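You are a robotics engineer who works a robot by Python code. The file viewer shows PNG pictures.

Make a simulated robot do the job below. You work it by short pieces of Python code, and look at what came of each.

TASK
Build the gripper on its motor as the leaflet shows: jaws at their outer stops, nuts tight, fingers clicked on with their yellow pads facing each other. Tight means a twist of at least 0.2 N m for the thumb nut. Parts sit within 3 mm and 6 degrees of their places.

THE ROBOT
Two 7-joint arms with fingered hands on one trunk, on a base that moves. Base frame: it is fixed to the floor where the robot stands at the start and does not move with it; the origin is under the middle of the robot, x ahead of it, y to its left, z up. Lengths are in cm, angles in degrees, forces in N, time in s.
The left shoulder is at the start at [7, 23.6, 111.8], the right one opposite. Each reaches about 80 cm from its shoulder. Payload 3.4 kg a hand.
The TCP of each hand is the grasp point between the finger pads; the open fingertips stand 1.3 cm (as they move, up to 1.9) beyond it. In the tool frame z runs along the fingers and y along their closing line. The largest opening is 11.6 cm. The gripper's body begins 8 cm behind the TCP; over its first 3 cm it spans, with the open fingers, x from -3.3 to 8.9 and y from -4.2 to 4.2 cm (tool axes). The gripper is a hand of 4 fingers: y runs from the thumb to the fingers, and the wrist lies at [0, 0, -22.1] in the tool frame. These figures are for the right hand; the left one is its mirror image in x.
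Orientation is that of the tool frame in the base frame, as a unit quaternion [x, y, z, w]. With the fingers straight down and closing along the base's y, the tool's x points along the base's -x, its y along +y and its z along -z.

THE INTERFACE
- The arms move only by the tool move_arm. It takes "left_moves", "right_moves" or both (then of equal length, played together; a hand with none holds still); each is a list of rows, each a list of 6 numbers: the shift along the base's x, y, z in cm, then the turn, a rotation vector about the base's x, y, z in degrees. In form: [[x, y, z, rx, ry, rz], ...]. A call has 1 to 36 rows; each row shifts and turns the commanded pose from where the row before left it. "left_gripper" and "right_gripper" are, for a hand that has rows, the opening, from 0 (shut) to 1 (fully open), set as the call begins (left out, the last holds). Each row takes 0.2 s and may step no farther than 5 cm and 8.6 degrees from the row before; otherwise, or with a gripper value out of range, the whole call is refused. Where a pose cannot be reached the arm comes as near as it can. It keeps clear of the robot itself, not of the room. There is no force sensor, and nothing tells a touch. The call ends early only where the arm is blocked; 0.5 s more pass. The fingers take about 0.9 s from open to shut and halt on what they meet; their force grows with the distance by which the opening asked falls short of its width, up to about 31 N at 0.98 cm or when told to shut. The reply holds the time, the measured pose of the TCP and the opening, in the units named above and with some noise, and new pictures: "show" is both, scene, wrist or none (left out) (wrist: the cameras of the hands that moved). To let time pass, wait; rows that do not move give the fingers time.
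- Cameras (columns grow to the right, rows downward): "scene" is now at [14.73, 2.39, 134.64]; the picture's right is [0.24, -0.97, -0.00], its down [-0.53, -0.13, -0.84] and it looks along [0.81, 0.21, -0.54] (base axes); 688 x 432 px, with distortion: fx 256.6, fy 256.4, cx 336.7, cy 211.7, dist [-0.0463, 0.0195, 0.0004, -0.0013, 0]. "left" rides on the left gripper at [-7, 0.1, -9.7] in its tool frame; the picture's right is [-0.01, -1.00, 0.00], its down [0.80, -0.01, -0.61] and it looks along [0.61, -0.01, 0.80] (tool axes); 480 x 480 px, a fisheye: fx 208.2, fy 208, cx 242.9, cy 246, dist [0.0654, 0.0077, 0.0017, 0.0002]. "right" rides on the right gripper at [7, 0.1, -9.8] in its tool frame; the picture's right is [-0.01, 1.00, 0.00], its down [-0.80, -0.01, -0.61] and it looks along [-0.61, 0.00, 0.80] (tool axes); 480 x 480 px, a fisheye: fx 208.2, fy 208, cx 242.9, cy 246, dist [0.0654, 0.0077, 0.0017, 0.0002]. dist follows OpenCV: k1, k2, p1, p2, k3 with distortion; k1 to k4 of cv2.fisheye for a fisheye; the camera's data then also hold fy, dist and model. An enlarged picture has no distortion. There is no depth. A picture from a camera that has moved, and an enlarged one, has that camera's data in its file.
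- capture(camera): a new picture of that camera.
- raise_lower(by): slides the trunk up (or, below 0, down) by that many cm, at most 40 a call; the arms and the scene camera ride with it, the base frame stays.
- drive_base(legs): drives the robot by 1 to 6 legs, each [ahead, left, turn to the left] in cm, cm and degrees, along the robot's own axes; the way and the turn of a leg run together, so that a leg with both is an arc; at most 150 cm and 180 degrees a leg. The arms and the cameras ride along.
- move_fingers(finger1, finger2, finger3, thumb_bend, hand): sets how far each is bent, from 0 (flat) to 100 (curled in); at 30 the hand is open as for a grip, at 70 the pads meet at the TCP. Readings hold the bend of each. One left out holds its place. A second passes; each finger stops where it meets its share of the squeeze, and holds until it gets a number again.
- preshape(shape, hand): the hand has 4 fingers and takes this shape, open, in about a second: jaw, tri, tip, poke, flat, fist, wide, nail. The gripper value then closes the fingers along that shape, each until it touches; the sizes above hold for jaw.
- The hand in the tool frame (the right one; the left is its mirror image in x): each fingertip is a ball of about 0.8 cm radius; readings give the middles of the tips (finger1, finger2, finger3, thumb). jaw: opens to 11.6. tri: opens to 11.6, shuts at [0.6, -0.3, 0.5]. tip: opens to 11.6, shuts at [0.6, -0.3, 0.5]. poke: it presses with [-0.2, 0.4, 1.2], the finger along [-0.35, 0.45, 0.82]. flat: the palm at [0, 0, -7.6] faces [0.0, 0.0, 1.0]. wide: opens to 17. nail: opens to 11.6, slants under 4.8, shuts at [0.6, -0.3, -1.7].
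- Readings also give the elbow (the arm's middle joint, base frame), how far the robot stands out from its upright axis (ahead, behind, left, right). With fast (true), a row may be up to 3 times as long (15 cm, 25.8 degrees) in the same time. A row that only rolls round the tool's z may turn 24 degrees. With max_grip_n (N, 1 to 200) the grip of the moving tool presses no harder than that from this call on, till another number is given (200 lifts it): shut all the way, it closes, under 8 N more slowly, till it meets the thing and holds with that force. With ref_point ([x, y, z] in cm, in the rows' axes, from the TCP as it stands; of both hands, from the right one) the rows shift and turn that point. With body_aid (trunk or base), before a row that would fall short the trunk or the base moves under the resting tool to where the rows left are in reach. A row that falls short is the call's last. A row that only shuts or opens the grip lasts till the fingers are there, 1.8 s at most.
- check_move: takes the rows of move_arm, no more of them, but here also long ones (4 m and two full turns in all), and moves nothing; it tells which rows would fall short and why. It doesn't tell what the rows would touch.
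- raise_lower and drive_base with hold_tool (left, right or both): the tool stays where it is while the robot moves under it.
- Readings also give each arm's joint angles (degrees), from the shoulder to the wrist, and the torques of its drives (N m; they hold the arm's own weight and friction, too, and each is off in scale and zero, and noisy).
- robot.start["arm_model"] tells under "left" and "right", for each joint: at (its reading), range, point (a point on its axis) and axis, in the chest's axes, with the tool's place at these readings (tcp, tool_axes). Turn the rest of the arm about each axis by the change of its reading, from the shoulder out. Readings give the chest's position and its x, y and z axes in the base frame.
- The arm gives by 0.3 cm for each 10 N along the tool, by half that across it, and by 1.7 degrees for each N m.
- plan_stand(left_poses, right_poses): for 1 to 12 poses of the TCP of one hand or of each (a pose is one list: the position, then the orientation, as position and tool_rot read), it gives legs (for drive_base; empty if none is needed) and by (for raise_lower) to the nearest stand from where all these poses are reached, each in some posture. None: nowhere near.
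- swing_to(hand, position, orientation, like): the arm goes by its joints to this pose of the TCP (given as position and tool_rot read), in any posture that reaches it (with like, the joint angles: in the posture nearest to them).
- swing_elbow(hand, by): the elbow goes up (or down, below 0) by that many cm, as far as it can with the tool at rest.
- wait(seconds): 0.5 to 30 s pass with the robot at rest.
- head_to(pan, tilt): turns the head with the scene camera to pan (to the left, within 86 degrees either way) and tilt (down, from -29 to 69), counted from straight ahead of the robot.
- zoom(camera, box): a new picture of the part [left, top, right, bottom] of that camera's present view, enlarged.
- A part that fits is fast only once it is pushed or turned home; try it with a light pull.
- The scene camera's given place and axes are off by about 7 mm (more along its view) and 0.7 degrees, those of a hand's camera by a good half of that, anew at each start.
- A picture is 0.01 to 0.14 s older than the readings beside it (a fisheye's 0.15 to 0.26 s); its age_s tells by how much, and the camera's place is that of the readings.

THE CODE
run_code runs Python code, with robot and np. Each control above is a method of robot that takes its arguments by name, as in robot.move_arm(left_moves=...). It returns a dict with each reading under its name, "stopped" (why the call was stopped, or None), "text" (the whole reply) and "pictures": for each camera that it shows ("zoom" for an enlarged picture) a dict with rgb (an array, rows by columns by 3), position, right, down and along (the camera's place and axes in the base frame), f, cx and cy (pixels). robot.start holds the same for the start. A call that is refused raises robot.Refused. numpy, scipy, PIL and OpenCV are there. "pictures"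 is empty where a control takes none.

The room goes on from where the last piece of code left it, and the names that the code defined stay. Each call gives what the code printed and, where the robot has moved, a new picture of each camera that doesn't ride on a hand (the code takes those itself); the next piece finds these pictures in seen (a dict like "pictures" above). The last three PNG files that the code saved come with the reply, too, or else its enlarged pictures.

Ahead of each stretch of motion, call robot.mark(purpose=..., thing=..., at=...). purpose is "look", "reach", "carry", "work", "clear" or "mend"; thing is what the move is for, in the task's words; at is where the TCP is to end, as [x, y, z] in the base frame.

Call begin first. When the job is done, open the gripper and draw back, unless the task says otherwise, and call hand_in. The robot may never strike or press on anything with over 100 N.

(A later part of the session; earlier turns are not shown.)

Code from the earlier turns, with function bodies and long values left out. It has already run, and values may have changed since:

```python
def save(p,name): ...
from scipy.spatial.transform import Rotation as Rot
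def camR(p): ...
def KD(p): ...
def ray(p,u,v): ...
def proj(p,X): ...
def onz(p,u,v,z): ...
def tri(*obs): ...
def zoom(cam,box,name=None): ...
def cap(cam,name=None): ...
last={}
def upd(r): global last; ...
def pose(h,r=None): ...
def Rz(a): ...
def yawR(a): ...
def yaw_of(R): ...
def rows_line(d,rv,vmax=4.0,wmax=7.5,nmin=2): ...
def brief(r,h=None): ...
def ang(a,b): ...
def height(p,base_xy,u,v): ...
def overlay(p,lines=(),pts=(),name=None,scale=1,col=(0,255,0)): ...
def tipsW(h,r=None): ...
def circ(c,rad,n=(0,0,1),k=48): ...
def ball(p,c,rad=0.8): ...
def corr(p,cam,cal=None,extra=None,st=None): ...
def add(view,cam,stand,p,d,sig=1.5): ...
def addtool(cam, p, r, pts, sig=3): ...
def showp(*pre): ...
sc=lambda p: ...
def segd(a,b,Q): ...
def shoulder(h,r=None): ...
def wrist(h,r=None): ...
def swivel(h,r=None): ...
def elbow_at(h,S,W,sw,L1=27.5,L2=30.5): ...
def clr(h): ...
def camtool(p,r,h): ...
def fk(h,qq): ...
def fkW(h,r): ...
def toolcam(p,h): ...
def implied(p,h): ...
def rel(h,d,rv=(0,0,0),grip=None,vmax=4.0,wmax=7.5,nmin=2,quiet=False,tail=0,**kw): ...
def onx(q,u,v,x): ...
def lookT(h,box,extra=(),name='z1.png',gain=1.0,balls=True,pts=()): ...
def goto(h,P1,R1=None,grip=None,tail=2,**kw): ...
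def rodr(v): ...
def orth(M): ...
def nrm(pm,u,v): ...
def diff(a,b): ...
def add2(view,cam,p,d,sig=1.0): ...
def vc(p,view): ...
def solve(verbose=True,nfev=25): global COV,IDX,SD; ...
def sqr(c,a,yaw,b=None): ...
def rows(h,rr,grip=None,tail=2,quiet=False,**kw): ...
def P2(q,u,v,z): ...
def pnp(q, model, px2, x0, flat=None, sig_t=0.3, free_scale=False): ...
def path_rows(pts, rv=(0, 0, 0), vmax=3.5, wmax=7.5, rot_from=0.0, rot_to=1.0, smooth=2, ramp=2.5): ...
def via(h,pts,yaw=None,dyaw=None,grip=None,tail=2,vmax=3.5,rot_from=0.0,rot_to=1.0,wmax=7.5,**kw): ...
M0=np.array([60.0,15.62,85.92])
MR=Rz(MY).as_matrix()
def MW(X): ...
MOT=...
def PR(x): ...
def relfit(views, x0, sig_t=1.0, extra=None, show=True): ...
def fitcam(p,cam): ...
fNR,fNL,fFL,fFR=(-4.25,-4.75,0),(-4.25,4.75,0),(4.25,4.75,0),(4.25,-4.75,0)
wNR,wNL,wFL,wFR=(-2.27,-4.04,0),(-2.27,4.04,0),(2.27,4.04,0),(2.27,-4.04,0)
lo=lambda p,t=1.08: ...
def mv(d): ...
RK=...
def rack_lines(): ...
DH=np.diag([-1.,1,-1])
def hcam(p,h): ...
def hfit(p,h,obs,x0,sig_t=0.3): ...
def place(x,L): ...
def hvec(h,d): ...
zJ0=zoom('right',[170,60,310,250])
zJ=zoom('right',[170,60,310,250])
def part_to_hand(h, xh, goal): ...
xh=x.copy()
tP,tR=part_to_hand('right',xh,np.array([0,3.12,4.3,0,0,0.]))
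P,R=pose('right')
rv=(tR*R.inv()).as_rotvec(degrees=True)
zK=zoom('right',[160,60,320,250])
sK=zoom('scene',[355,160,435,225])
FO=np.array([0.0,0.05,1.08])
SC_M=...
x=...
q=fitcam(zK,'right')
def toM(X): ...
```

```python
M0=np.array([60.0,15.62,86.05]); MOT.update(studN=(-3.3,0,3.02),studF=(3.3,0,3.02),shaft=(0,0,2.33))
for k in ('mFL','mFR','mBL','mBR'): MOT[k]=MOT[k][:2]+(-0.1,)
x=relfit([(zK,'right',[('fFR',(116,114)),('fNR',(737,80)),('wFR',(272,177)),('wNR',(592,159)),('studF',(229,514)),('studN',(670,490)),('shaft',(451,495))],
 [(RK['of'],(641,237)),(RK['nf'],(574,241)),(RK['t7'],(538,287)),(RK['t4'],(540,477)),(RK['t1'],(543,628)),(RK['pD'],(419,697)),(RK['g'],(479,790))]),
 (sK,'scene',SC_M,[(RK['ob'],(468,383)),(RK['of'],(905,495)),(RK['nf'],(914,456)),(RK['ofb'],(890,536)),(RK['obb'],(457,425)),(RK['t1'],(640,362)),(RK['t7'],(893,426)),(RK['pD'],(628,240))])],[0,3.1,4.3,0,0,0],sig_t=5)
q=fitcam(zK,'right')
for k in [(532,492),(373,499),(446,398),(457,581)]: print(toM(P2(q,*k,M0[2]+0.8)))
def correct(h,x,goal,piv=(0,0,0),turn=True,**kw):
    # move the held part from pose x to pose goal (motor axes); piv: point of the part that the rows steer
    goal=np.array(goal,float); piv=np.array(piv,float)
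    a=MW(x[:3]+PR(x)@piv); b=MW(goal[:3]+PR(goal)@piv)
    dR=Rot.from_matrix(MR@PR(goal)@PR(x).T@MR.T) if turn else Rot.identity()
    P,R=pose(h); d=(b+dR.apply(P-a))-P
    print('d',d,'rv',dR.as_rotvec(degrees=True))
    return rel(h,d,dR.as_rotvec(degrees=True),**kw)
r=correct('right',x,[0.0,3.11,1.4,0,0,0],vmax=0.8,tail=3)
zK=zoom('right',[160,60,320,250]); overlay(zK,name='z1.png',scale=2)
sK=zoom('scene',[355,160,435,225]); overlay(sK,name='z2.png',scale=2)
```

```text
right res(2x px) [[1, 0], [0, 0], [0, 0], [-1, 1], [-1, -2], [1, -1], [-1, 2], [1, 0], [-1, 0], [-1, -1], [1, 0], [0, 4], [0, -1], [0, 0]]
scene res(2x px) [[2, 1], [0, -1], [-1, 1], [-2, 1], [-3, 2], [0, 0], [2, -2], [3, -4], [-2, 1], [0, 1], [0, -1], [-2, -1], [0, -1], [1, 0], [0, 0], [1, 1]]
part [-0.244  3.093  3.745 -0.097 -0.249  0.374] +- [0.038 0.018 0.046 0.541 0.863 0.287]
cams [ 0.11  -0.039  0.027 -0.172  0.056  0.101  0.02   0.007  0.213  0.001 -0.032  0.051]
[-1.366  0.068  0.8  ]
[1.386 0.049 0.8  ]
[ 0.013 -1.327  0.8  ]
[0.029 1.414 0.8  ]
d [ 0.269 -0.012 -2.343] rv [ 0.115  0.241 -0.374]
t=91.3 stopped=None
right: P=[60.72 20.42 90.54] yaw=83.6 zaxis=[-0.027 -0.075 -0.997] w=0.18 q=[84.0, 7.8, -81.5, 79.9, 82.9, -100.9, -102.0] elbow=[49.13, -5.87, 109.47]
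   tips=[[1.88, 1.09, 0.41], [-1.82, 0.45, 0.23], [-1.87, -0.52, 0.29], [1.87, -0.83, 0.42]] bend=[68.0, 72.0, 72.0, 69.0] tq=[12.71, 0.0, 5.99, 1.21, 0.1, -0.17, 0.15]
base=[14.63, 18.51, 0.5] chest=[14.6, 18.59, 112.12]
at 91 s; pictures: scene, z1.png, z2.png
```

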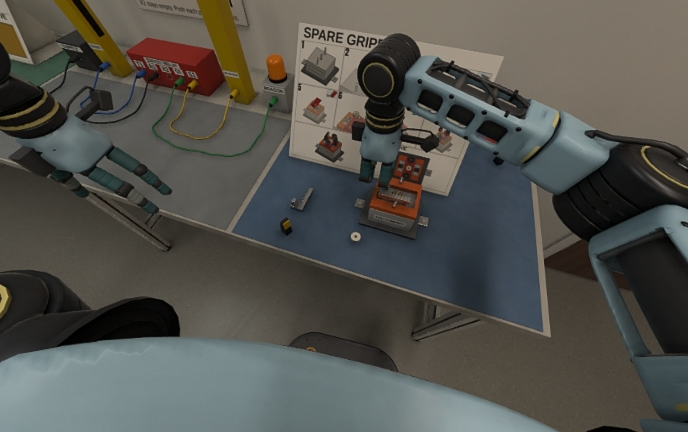

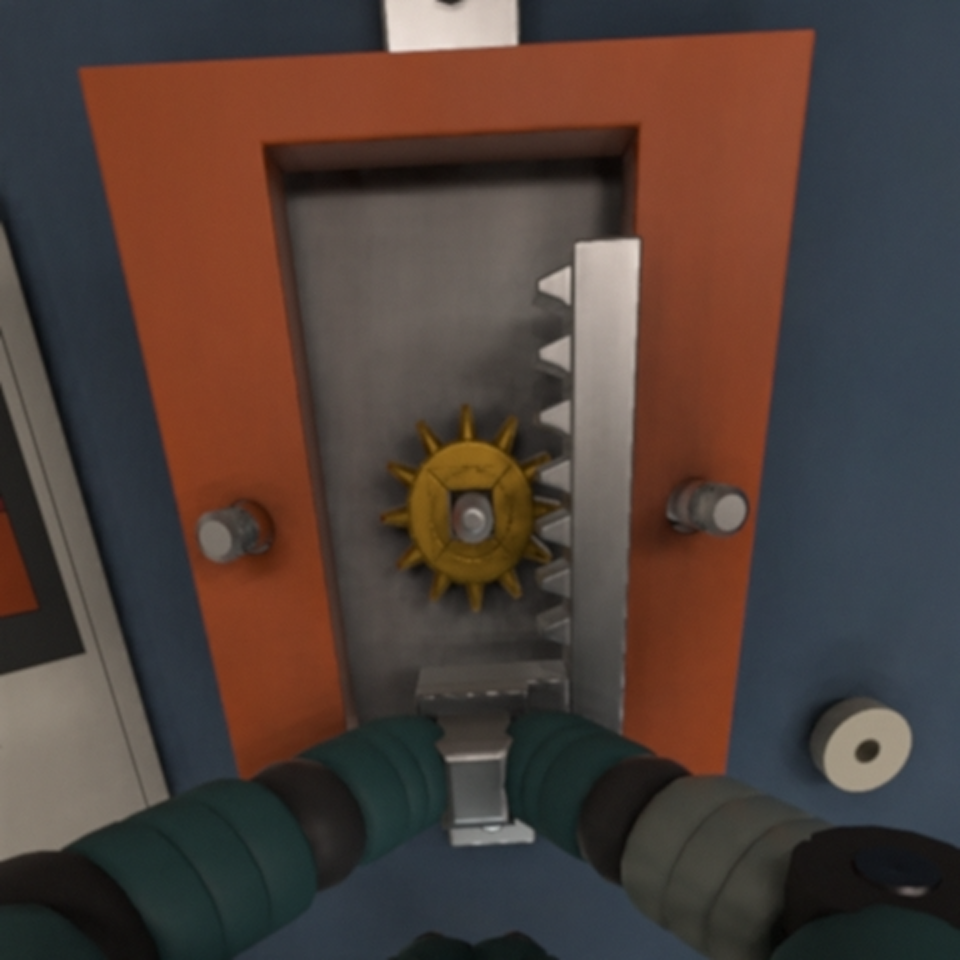

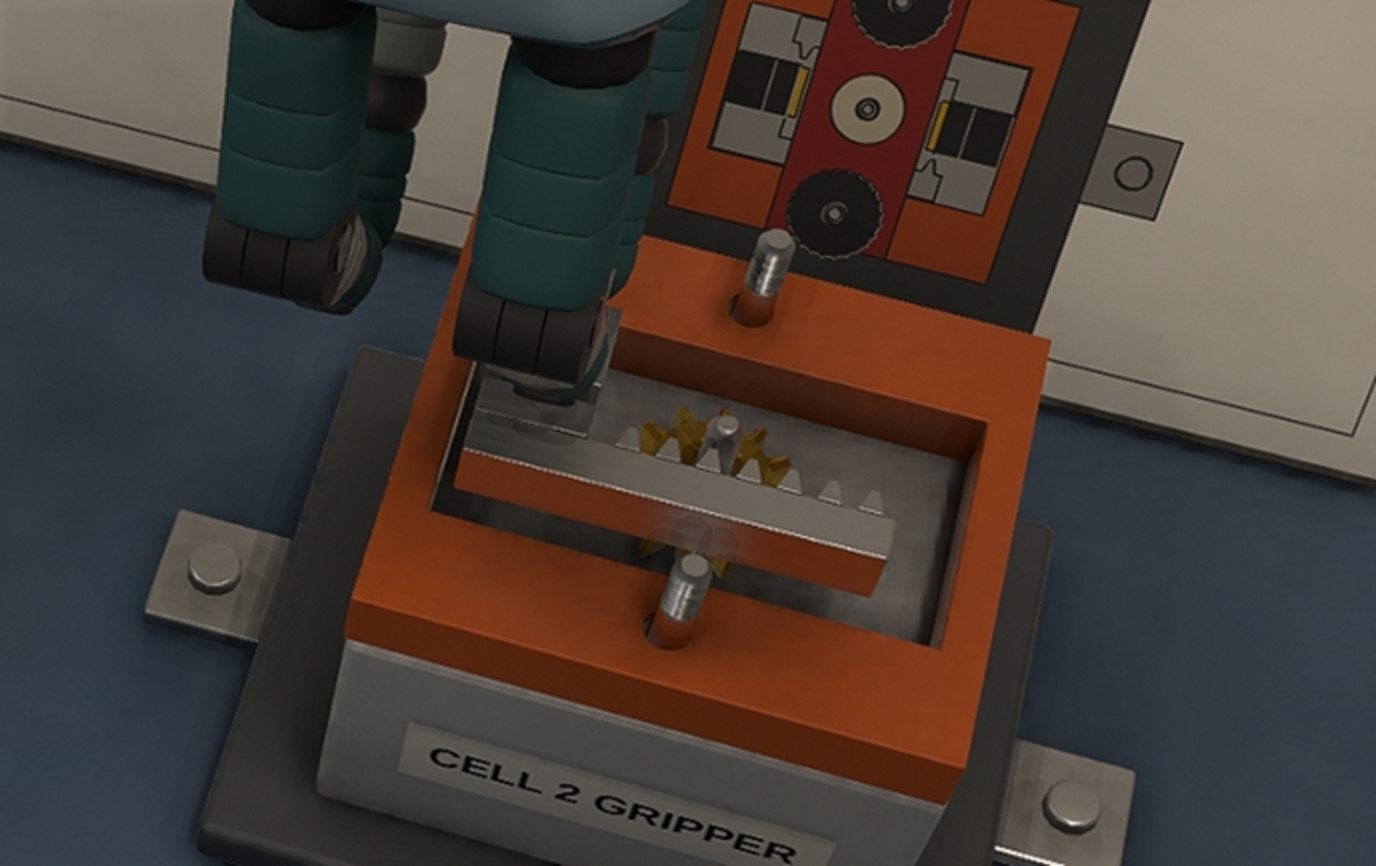

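```python
RKH=[(RK['of'],(641,238)),(RK['nf'],(574,242)),(RK['t7'],(538,287)),(RK['t4'],(540,477)),(RK['t1'],(543,630)),(RK['pD'],(419,697)),(RK['g'],(479,790))]
x=relfit([(zK,'right',[('fFR',(79,69)),('fNR',(815,29)),('wFR',(263,144)),('wNR',(640,125)),('studF',(216,538)),('studN',(730,512)),('shaft',(472,519))],RKH),
 (sK,'scene',SC_M+[('shaft',(728,425))],[(RK['ob'],(463,449)),(RK['of'],(885,558)),(RK['nf'],(894,520)),(RK['ofb'],(871,597)),(RK['obb'],(454,488)),(RK['t1'],(631,428)),(RK['t7'],(876,490)),(RK['pD'],(621,310))])],[0,3.1,1.4,0,0,0],sig_t=5)
q=fitcam(zK,'right')
print(toM(P2(q,563,510,M0[2]+0.75)),[x[:3]+PR(x)@RK[k] for k in ('ob','of','t3','t4')])
```

```text
right res(2x px) [[2, 0], [0, 0], [1, 1], [0, 0], [-2, 0], [0, -1], [0, 0], [1, -1], [-1, -1], [0, -1], [0, 0], [0, 3], [0, -1], [0, 1]]
scene res(2x px) [[3, 2], [0, -1], [0, 1], [-2, 1], [-3, 2], [0, 0], [2, -1], [3, -4], [1, -3], [0, 1], [0, 1], [0, -1], [-2, -2], [1, -1], [1, 1], [-2, 1], [0, 1]]
part [ 0.115  2.937  1.695 -0.199 -0.616  0.209] +- [0.036 0.016 0.043 0.556 0.877 0.282]
cams [ 0.054 -0.103  0.061 -0.195  0.184  0.054  0.042  0.013  0.205  0.015 -0.055  0.066]
[-1.381  0.065  0.75 ] [array([-2.099,  3.802,  2.668]), array([-2.075, -2.728,  2.691]), array([-0.906,  0.163,  2.723]), array([-0.904, -0.464,  2.725])]
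at 91 s; pictures: none, as the robot has not moved
```

```python
r=correct('right',x,[0.02,3.14,1.2,0,0,0],vmax=0.4,tail=3)
zK=zoom('right',[160,60,320,250]); overlay(zK,name='z1.png',scale=2)
sK=zoom('scene',[355,160,435,225]); overlay(sK,name='z2.png',scale=2)
```

```text
d [-0.043  0.196 -0.491] rv [ 0.245  0.599 -0.209]
t=92.4 stopped=None
right: P=[60.86 20.75 89.93] yaw=83.0 zaxis=[-0.04  -0.067 -0.997] w=0.18 q=[83.4, 7.2, -81.5, 78.8, 82.9, -100.4, -101.8] elbow=[48.97, -5.64, 109.09]
   tips=[[1.88, 1.09, 0.41], [-1.82, 0.45, 0.23], [-1.87, -0.52, 0.29], [1.87, -0.83, 0.42]] bend=[68.0, 72.0, 72.0, 69.0] tq=[12.38, -0.1, 6.04, 0.87, 0.06, -0.16, 0.17]
base=[14.63, 18.51, 0.5] chest=[14.6, 18.59, 112.12]
at 92 s; pictures: scene, z1.png, z2.png
```

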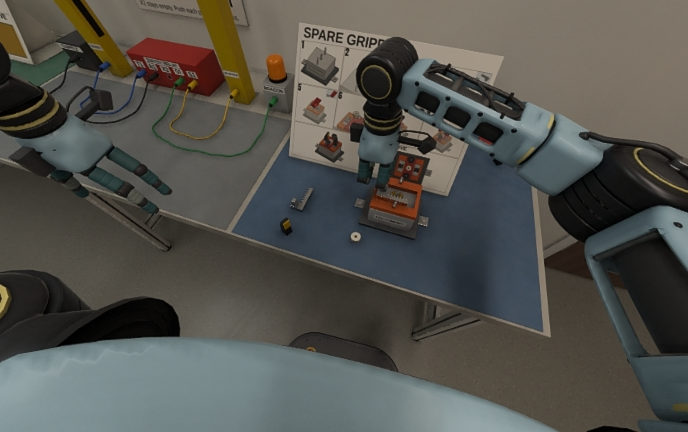

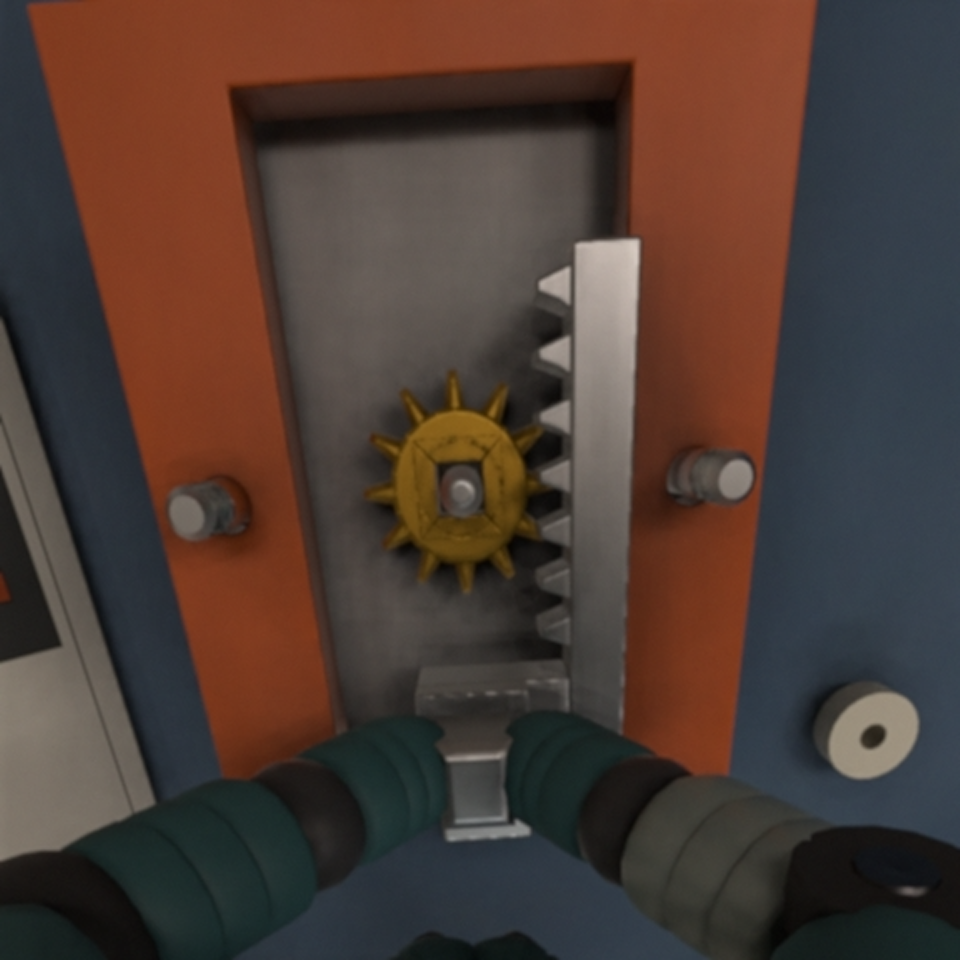

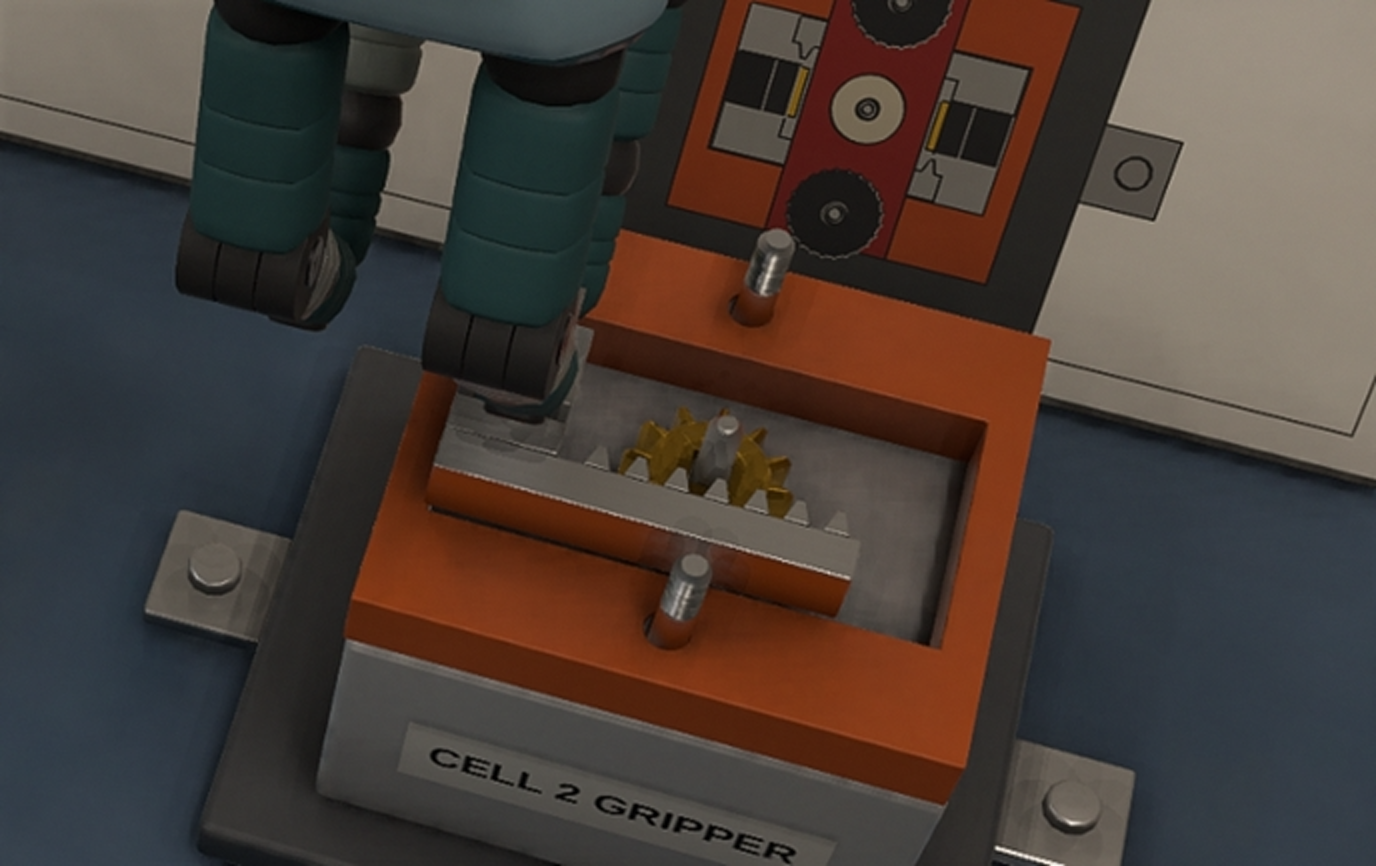

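```python
x=relfit([(zK,'right',[('fFR',(28,5)),('wFR',(230,87)),('wNR',(635,61)),('studF',(186,515)),('studN',(736,478)),('shaft',(461,492))],RKH),
 (sK,'scene',SC_M+[('shaft',(728,425))],[(RK['ob'],(434,466)),(RK['of'],(850,578)),(RK['nf'],(859,539)),(RK['ofb'],(837,616)),(RK['obb'],(426,504)),(RK['t1'],(601,447)),(RK['t7'],(841,511)),(RK['pD'],(593,328))])],[0,3.1,1.2,0,0,0],sig_t=5)
print([x[:3]+PR(x)@RK[k] for k in ('obb','ofb','t3','t4')])
```

```text
right res(2x px) [[2, 0], [0, 1], [0, 1], [-1, -1], [1, -1], [0, 0], [1, -1], [-1, -1], [-1, -1], [0, 0], [-1, 3], [-1, 0], [0, 1]]
scene res(2x px) [[3, 2], [0, -1], [-1, 1], [-2, 1], [-3, 2], [0, 0], [2, -1], [3, -3], [1, -3], [0, 0], [0, 1], [0, 1], [-2, -1], [0, -1], [0, 0], [0, 0], [-1, 3]]
part [ 0.039  3.292  1.16  -0.227 -0.375 -0.509] +- [0.037 0.017 0.044 0.558 0.9   0.286]
cams [ 0.104 -0.033  0.197 -0.237  0.14   0.086  0.047  0.005  0.154  0.002 -0.07   0.069]
[array([-2.153,  4.181,  1.142]), array([-2.211, -2.349,  1.168]), array([-1.012,  0.531,  2.194]), array([-1.018, -0.096,  2.197])]
at 92 s; pictures: none, as the robot has not moved
```

```python
r=rows('right',[list(mv([0,-0.13,-0.02]))+[0,0,0.3]],tail=3)
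zK=zoom('right',[160,60,320,250]); overlay(zK,name='z1.png',scale=2)
sK=zoom('scene',[355,160,435,225]); overlay(sK,name='z2.png',scale=2)
```

```text
t=93.5 stopped=None
right: P=[60.86 20.53 89.83] yaw=83.7 zaxis=[-0.039 -0.067 -0.997] w=0.17 q=[83.3, 7.6, -81.6, 79.2, 82.8, -100.4, -102.3] elbow=[49.13, -5.71, 109.17]
   tips=[[1.88, 1.09, 0.41], [-1.82, 0.45, 0.23], [-1.87, -0.52, 0.29], [1.86, -0.81, 0.46]] bend=[68.0, 72.0, 72.0, 69.0] tq=[12.66, 0.04, 5.98, 1.19, 0.16, -0.14, 0.22]
base=[14.63, 18.51, 0.5] chest=[14.62, 18.59, 112.12]
at 94 s; pictures: scene, z1.png, z2.png
```

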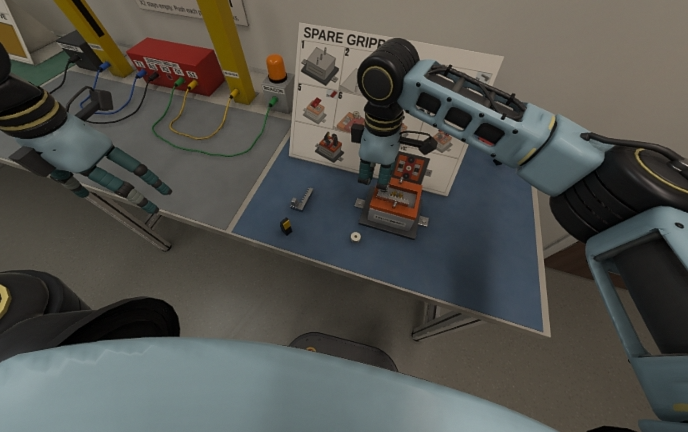

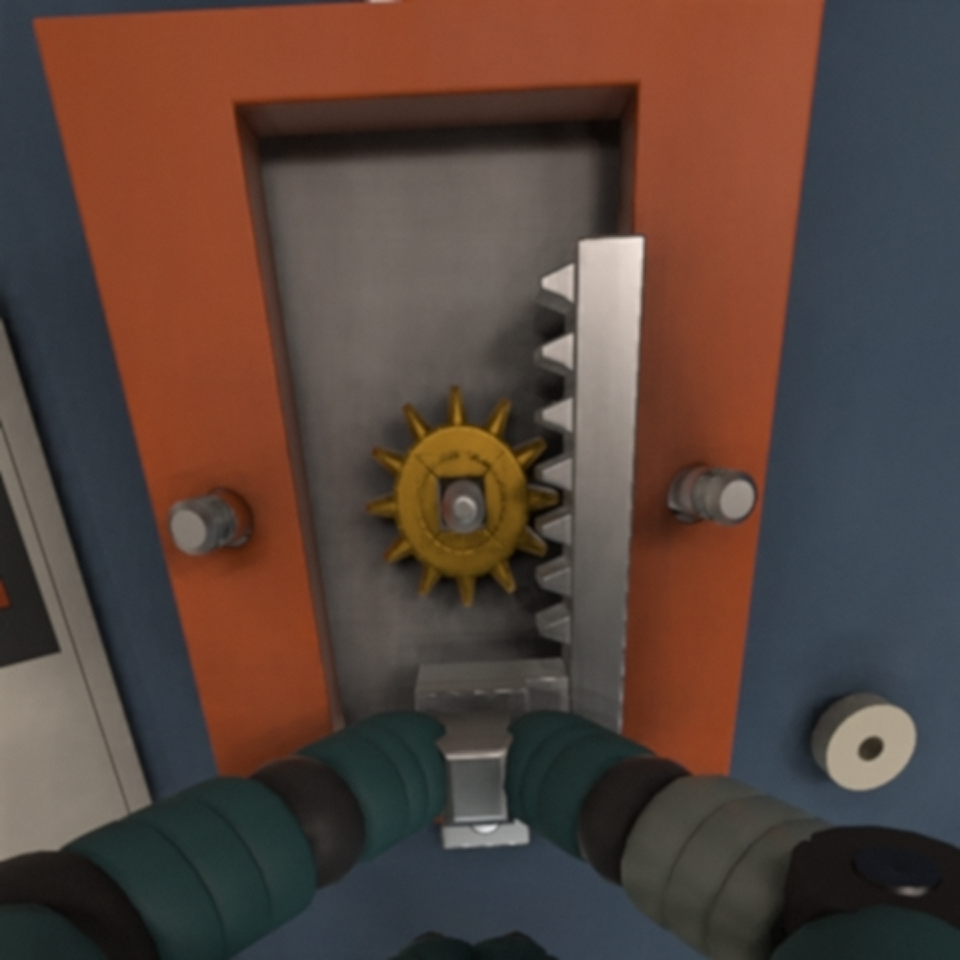

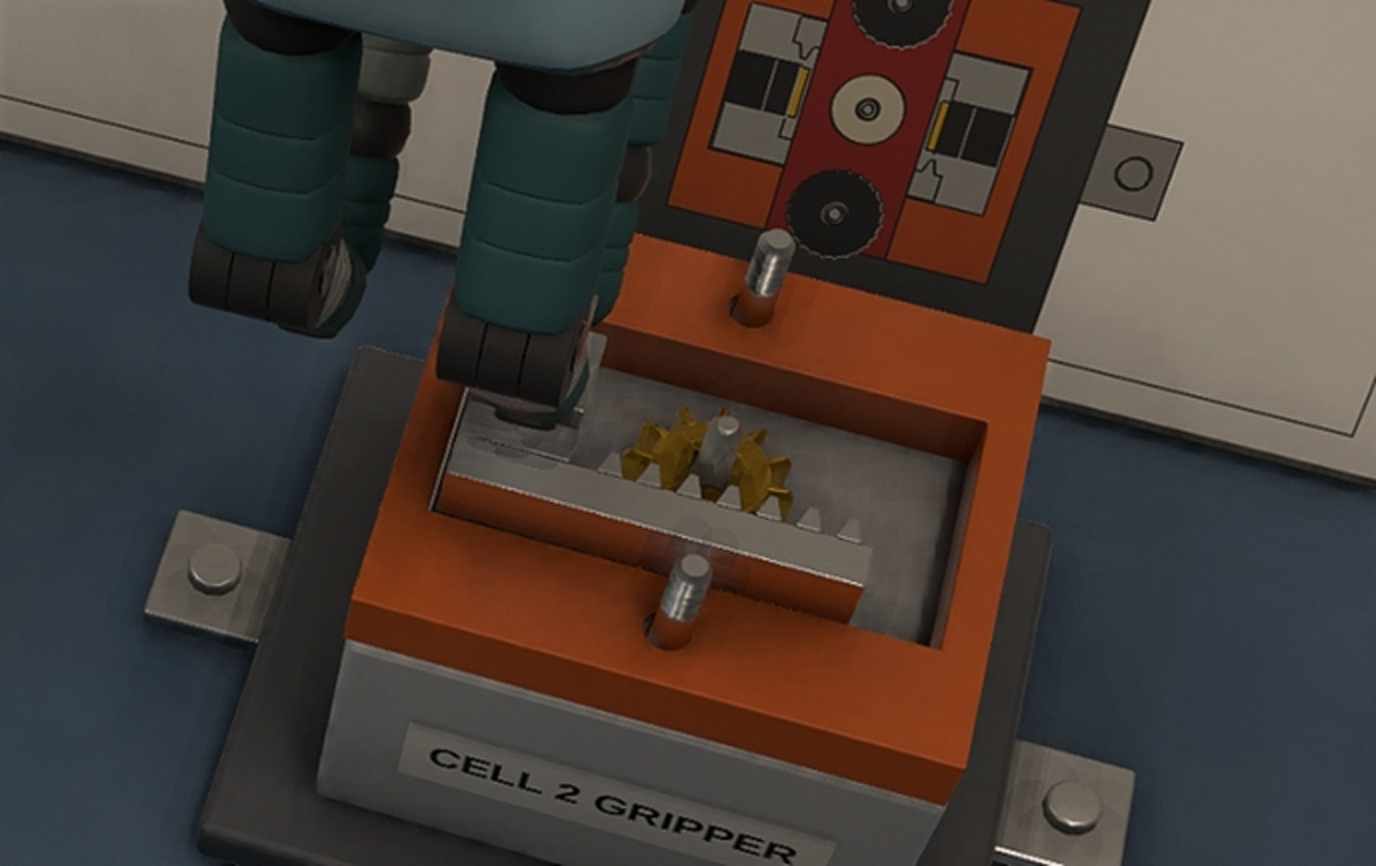

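```python
robot.mark(purpose="work",thing="first rack (jaw) into the frame at its outer stop",at=[60.8,20.55,88.75])
r=rows('right',[[0,0.01,-0.12]]*4,tail=2)
zK=zoom('right',[160,60,320,250]); overlay(zK,name='z1.png',scale=2)
sK=zoom('scene',[355,160,435,225]); overlay(sK,name='z2.png',scale=2)
```

```text
t=94.8 stopped=None
right: P=[60.9  20.67 89.46] yaw=83.5 zaxis=[-0.041 -0.071 -0.997] w=0.17 q=[82.9, 7.3, -81.9, 78.8, 82.4, -100.0, -102.4] elbow=[49.0, -5.61, 109.2]
   tips=[[1.88, 1.09, 0.41], [-1.82, 0.45, 0.23], [-1.87, -0.52, 0.29], [1.86, -0.81, 0.46]] bend=[68.0, 72.0, 72.0, 69.0] tq=[12.45, -0.24, 6.28, 0.96, 0.06, -0.09, 0.16]
base=[14.63, 18.51, 0.5] chest=[14.6, 18.59, 112.12]
at 95 s; pictures: scene, z1.png, z2.png
```

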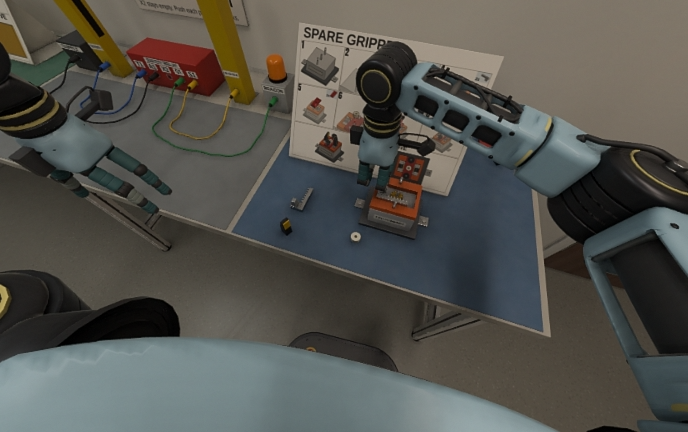

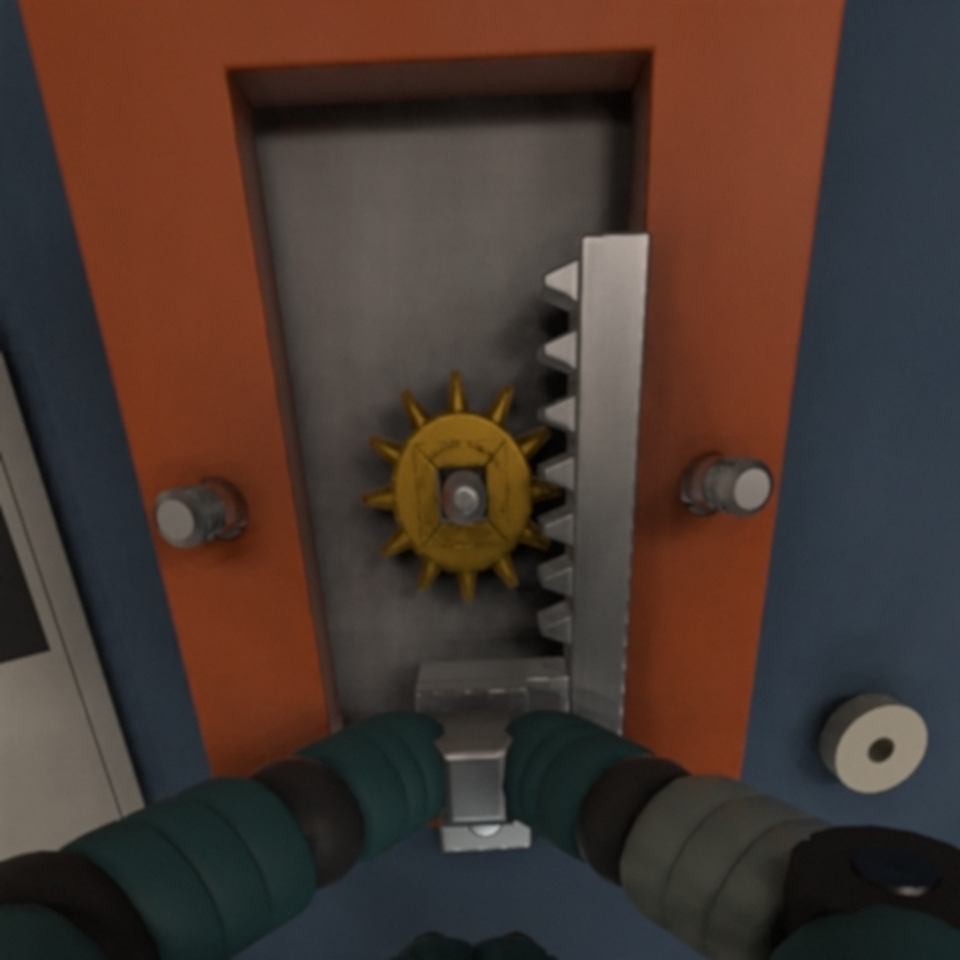

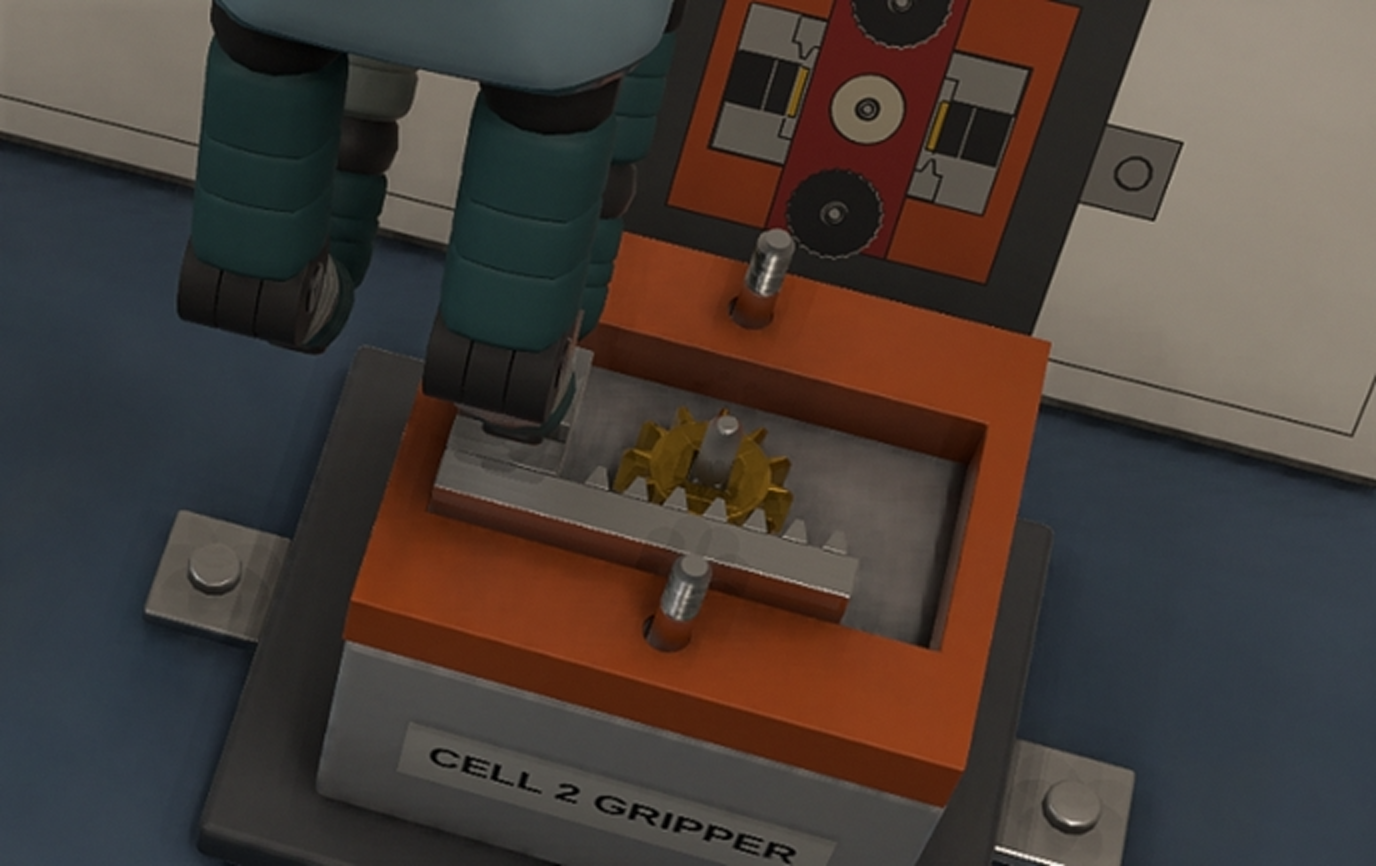

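```python
r=rows('right',[[-0.01,0,-0.15]]*5,tail=2)
zK=zoom('right',[160,60,320,250]); overlay(zK,name='z1.png',scale=2)
sK=zoom('scene',[355,160,435,225]); overlay(sK,name='z2.png',scale=2)
```

```text
t=96.3 stopped=None
right: P=[60.71 20.67 88.79] yaw=83.5 zaxis=[-0.039 -0.07  -0.997] w=0.17 q=[82.2, 7.6, -82.3, 79.3, 81.9, -99.4, -102.2] elbow=[48.81, -5.83, 108.84]
   tips=[[1.88, 1.09, 0.41], [-1.82, 0.45, 0.23], [-1.87, -0.52, 0.29], [1.86, -0.81, 0.46]] bend=[68.0, 72.0, 72.0, 69.0] tq=[12.01, -0.89, 5.61, 1.1, 0.22, -0.13, 0.16]
base=[14.63, 18.51, 0.5] chest=[14.6, 18.59, 112.12]
at 96 s; pictures: scene, z1.png, z2.png
```

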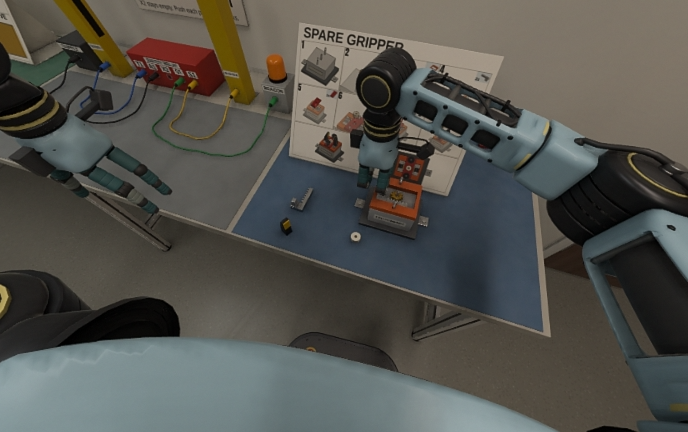

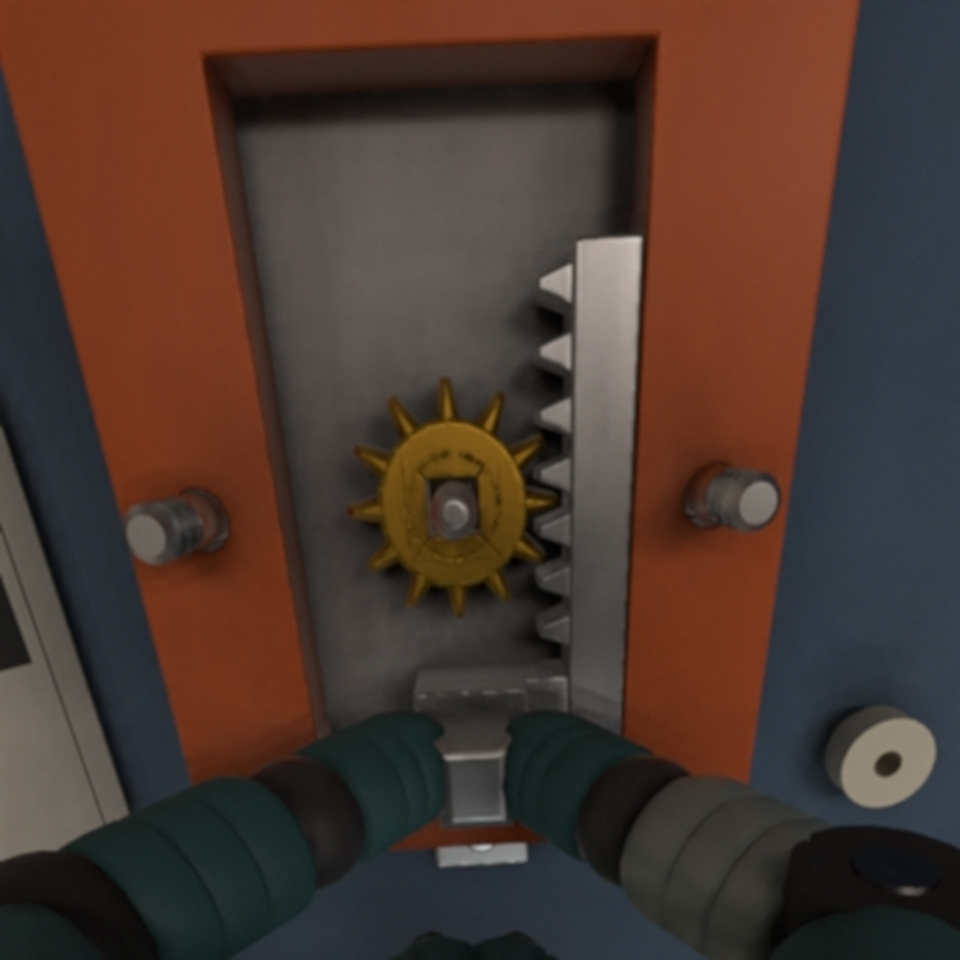

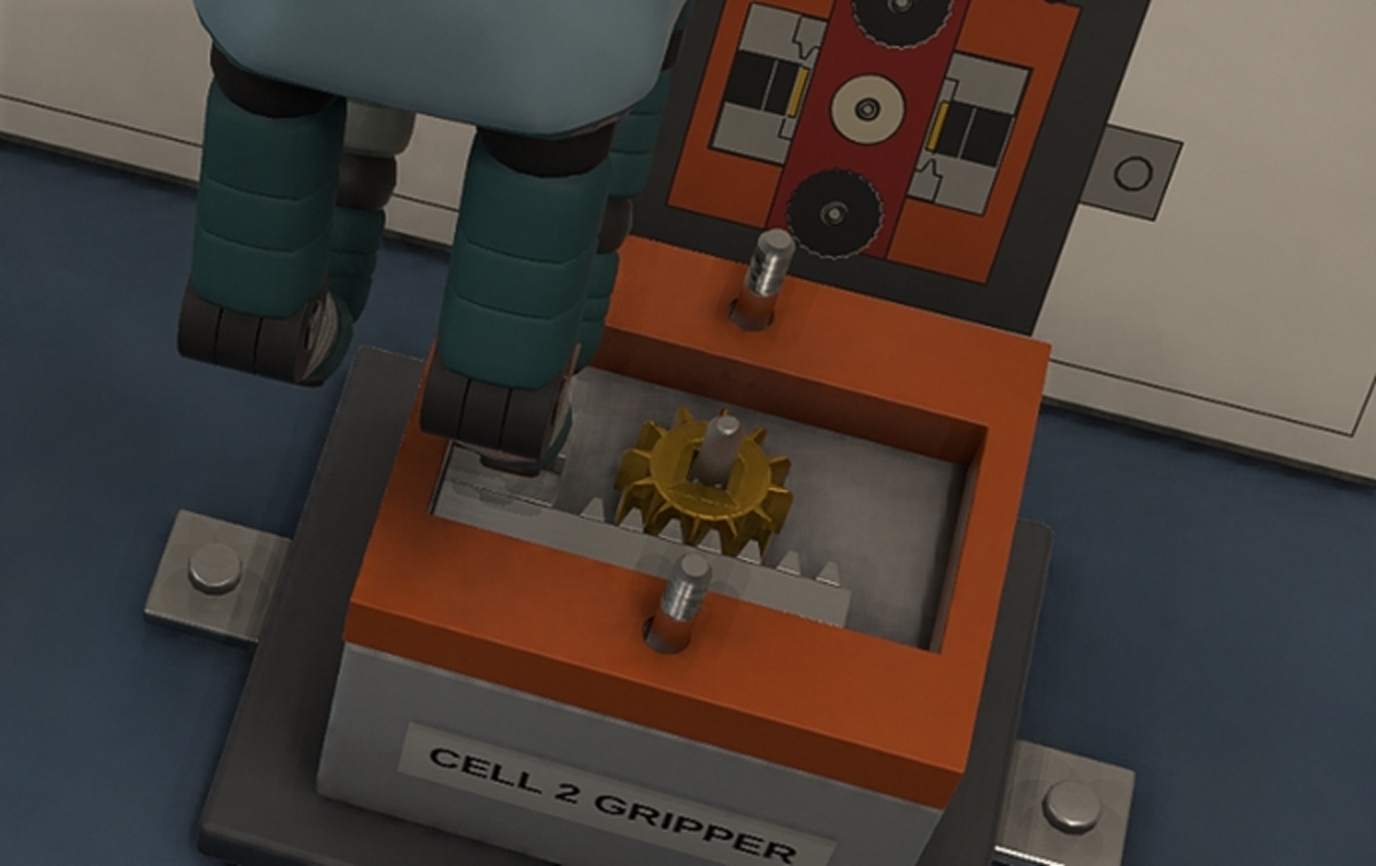

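```python
robot.mark(purpose="clear",thing="first rack (jaw)",at=[62,-10,95])
r=rows('right',[[0,0,0.02],[0,0,0.02],[0,0,0],[0,0,0.4],[0,0,1.0],[0,0,1.5]],grip=0.2,tail=0,quiet=True)
P,R=pose('right'); rv=(yawR(88)*R.inv()).as_rotvec(degrees=True)
r=rows('right',path_rows(np.array([[60.5,19,95],[60,5,95.5],[60,-12,95]])-P,rv,vmax=4),grip=0.37,max_grip_n=6,tail=1)
sL=zoom('scene',[355,160,435,225]); overlay(sL,name='z1.png',scale=2)
sRB=zoom('scene',[278,180,326,220]); overlay(sRB,name='z2.png',scale=2)
```

```text
t=102.3 stopped=None
right: P=[ 60.18 -12.24  94.89] yaw=88.1 zaxis=[ 0.  0. -1.] w=4.19 q=[85.6, 66.8, -76.0, 106.1, 91.2, -100.1, -138.6] elbow=[34.97, -29.03, 111.88]
   tips=[[1.89, 2.94, 0.49], [-1.9, 2.95, 0.49], [-1.9, -2.91, 0.53], [1.95, -2.91, 0.52]] bend=[55.0, 55.0, 55.0, 56.0] tq=[8.62, 0.08, 6.16, 0.55, 0.01, 0.05, 0.18]
base=[14.63, 18.51, 0.5] chest=[14.62, 18.36, 112.09]
at 102 s; pictures: scene, z1.png, z2.png
```

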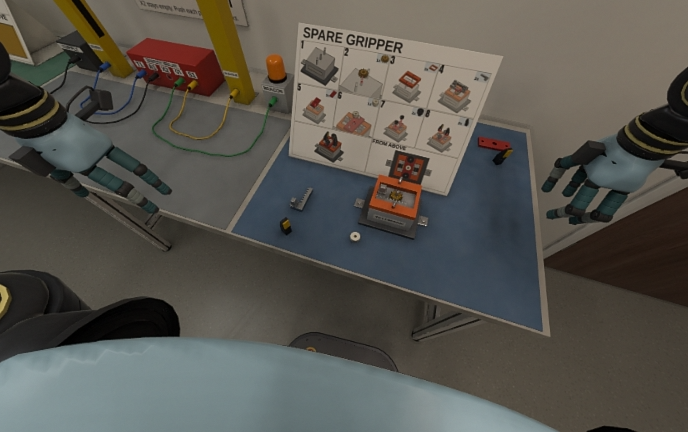

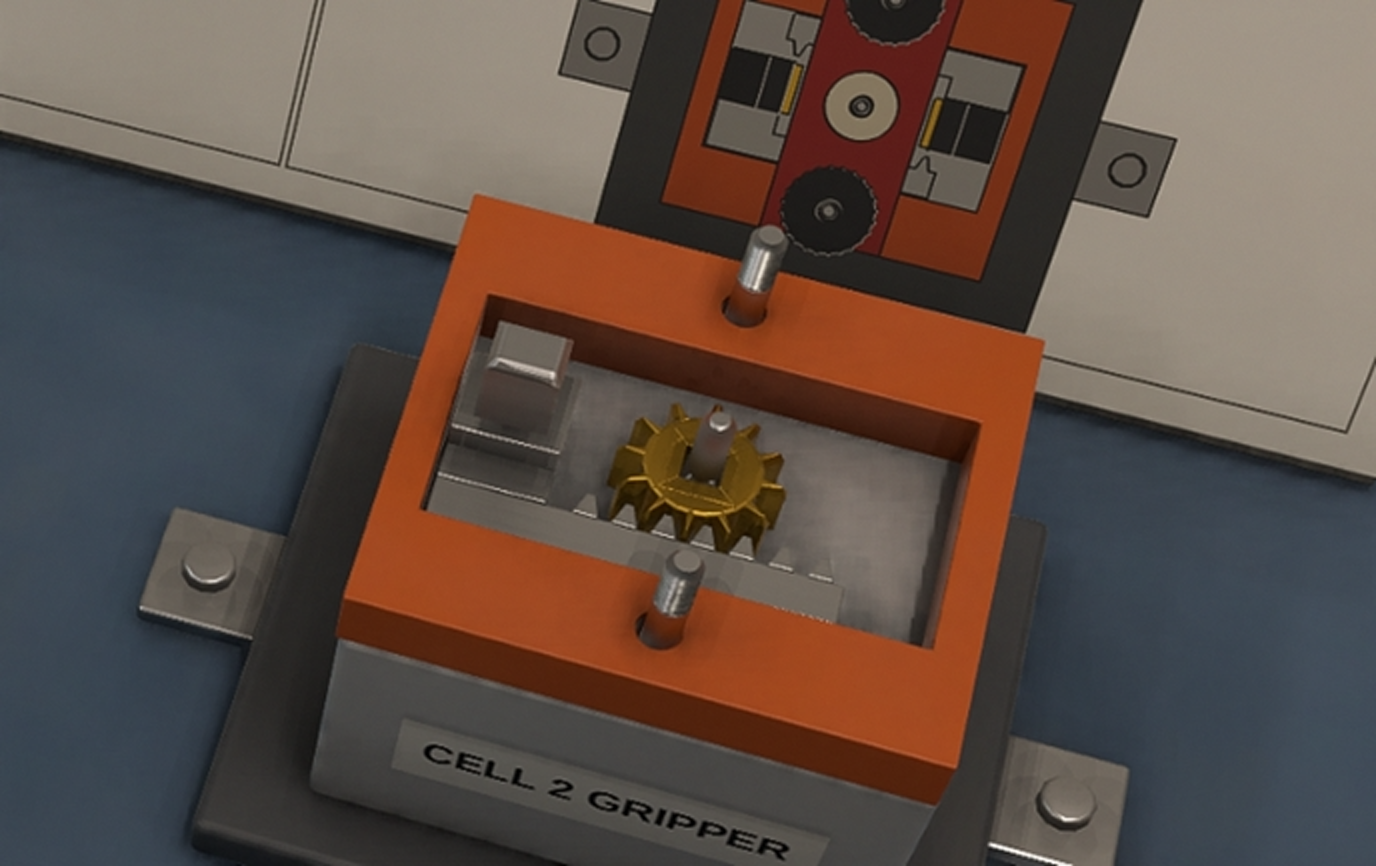

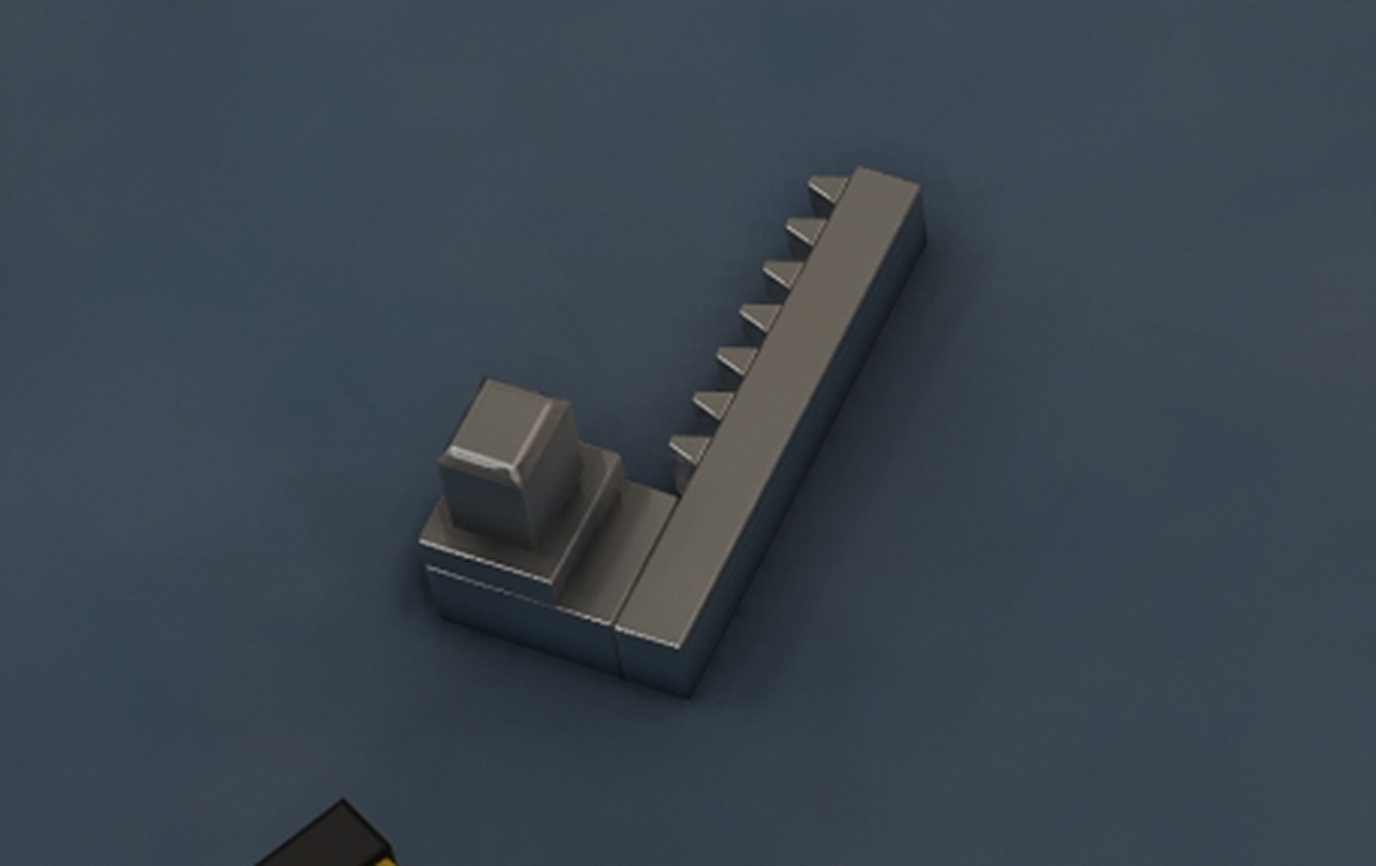

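```python
q=corr(sRB,'scene')
ob=[(RK['ob'],(679,647)),(RK['of'],(920,185)),(RK['nf'],(858,167)),(RK['obb'],(691,699)),(RK['ofb'],(927,242)),(RK['pC'],(420,540)),(RK['pA'],(552,583)),(RK['pB'],(620,454)),(RK['t7'],(810,182)),(RK['t1'],(671,441)),(RK['g'],(501,423))]
xB=pnp(q,[o[0] for o in ob],[o[1] for o in ob],[56.5,38.4,80,0,0,84],sig_t=0.05)
c=[P2(q,679,647,81.0),P2(q,920,185,81.0)]; ryB=ang(c[1],c[0])[0]-90; pegB=P2(q,501,423,82.94); print(ryB,pegB)
zl0=zoom('left',[90,170,400,330]); overlay(toolcam(zl0,'left'),[ball(toolcam(zl0,'left'),t) for t in last['left_fingertips']],name='z2.png',scale=2)
R1=yawR(ryB-180); tgt=np.array([pegB[0],pegB[1],86.3])-R1.apply([-1.9,0,0]); print(tgt)
robot.mark(purpose="reach",thing="second rack (jaw)",at=[tgt[0],tgt[1],82.8])
P,R=pose('left')
print(robot.check_move(left_moves=[[*(tgt-P),0,0,ryB-180-yaw_of(R)]])['text'])
r=via('left',[[55,45,95],tgt+[0,0.5,3],tgt],yaw=ryB-180,grip=0.22,max_grip_n=6,tail=3,rot_to=0.9)
zM,q=lookT('left',[160,100,330,285])
```

```text
pose [55.871 37.816 80.463  0.005 -0.    83.816] +- [0.082 0.044 0.129 0.05  0.05  0.142] rms 0.47
83.80000000000001 [56.155 37.987 82.94 ]
[56.36  39.876 86.3  ]
every row is in reach
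left fingertips at the last pose, as now bent (base frame): [[62.7, 37.4, 85.8], [63.1, 41.2, 85.8], [49.9, 42.6, 85.8], [49.5, 38.8, 85.8]]
t=106.8 stopped=None
left: P=[56.3  40.02 86.15] yaw=-96.3 zaxis=[-0.004 -0.004 -1.   ] w=2.51 q=[62.7, 56.6, -65.5, 117.1, 77.6, -97.5, 49.7] elbow=[37.13, 63.8, 105.06]
   tips=[[-1.96, 2.07, 0.58], [1.89, 2.13, 0.6], [1.96, -2.06, 0.48], [-1.85, -2.08, 0.51]] bend=[61.0, 61.0, 61.0, 61.0] tq=[10.96, 2.4, 6.56, 0.85, 0.1, -0.07, -0.1]
base=[14.63, 18.51, 0.5] chest=[14.7, 18.33, 111.88]
at 107 s; pictures: scene, z2.png, z1.png
```

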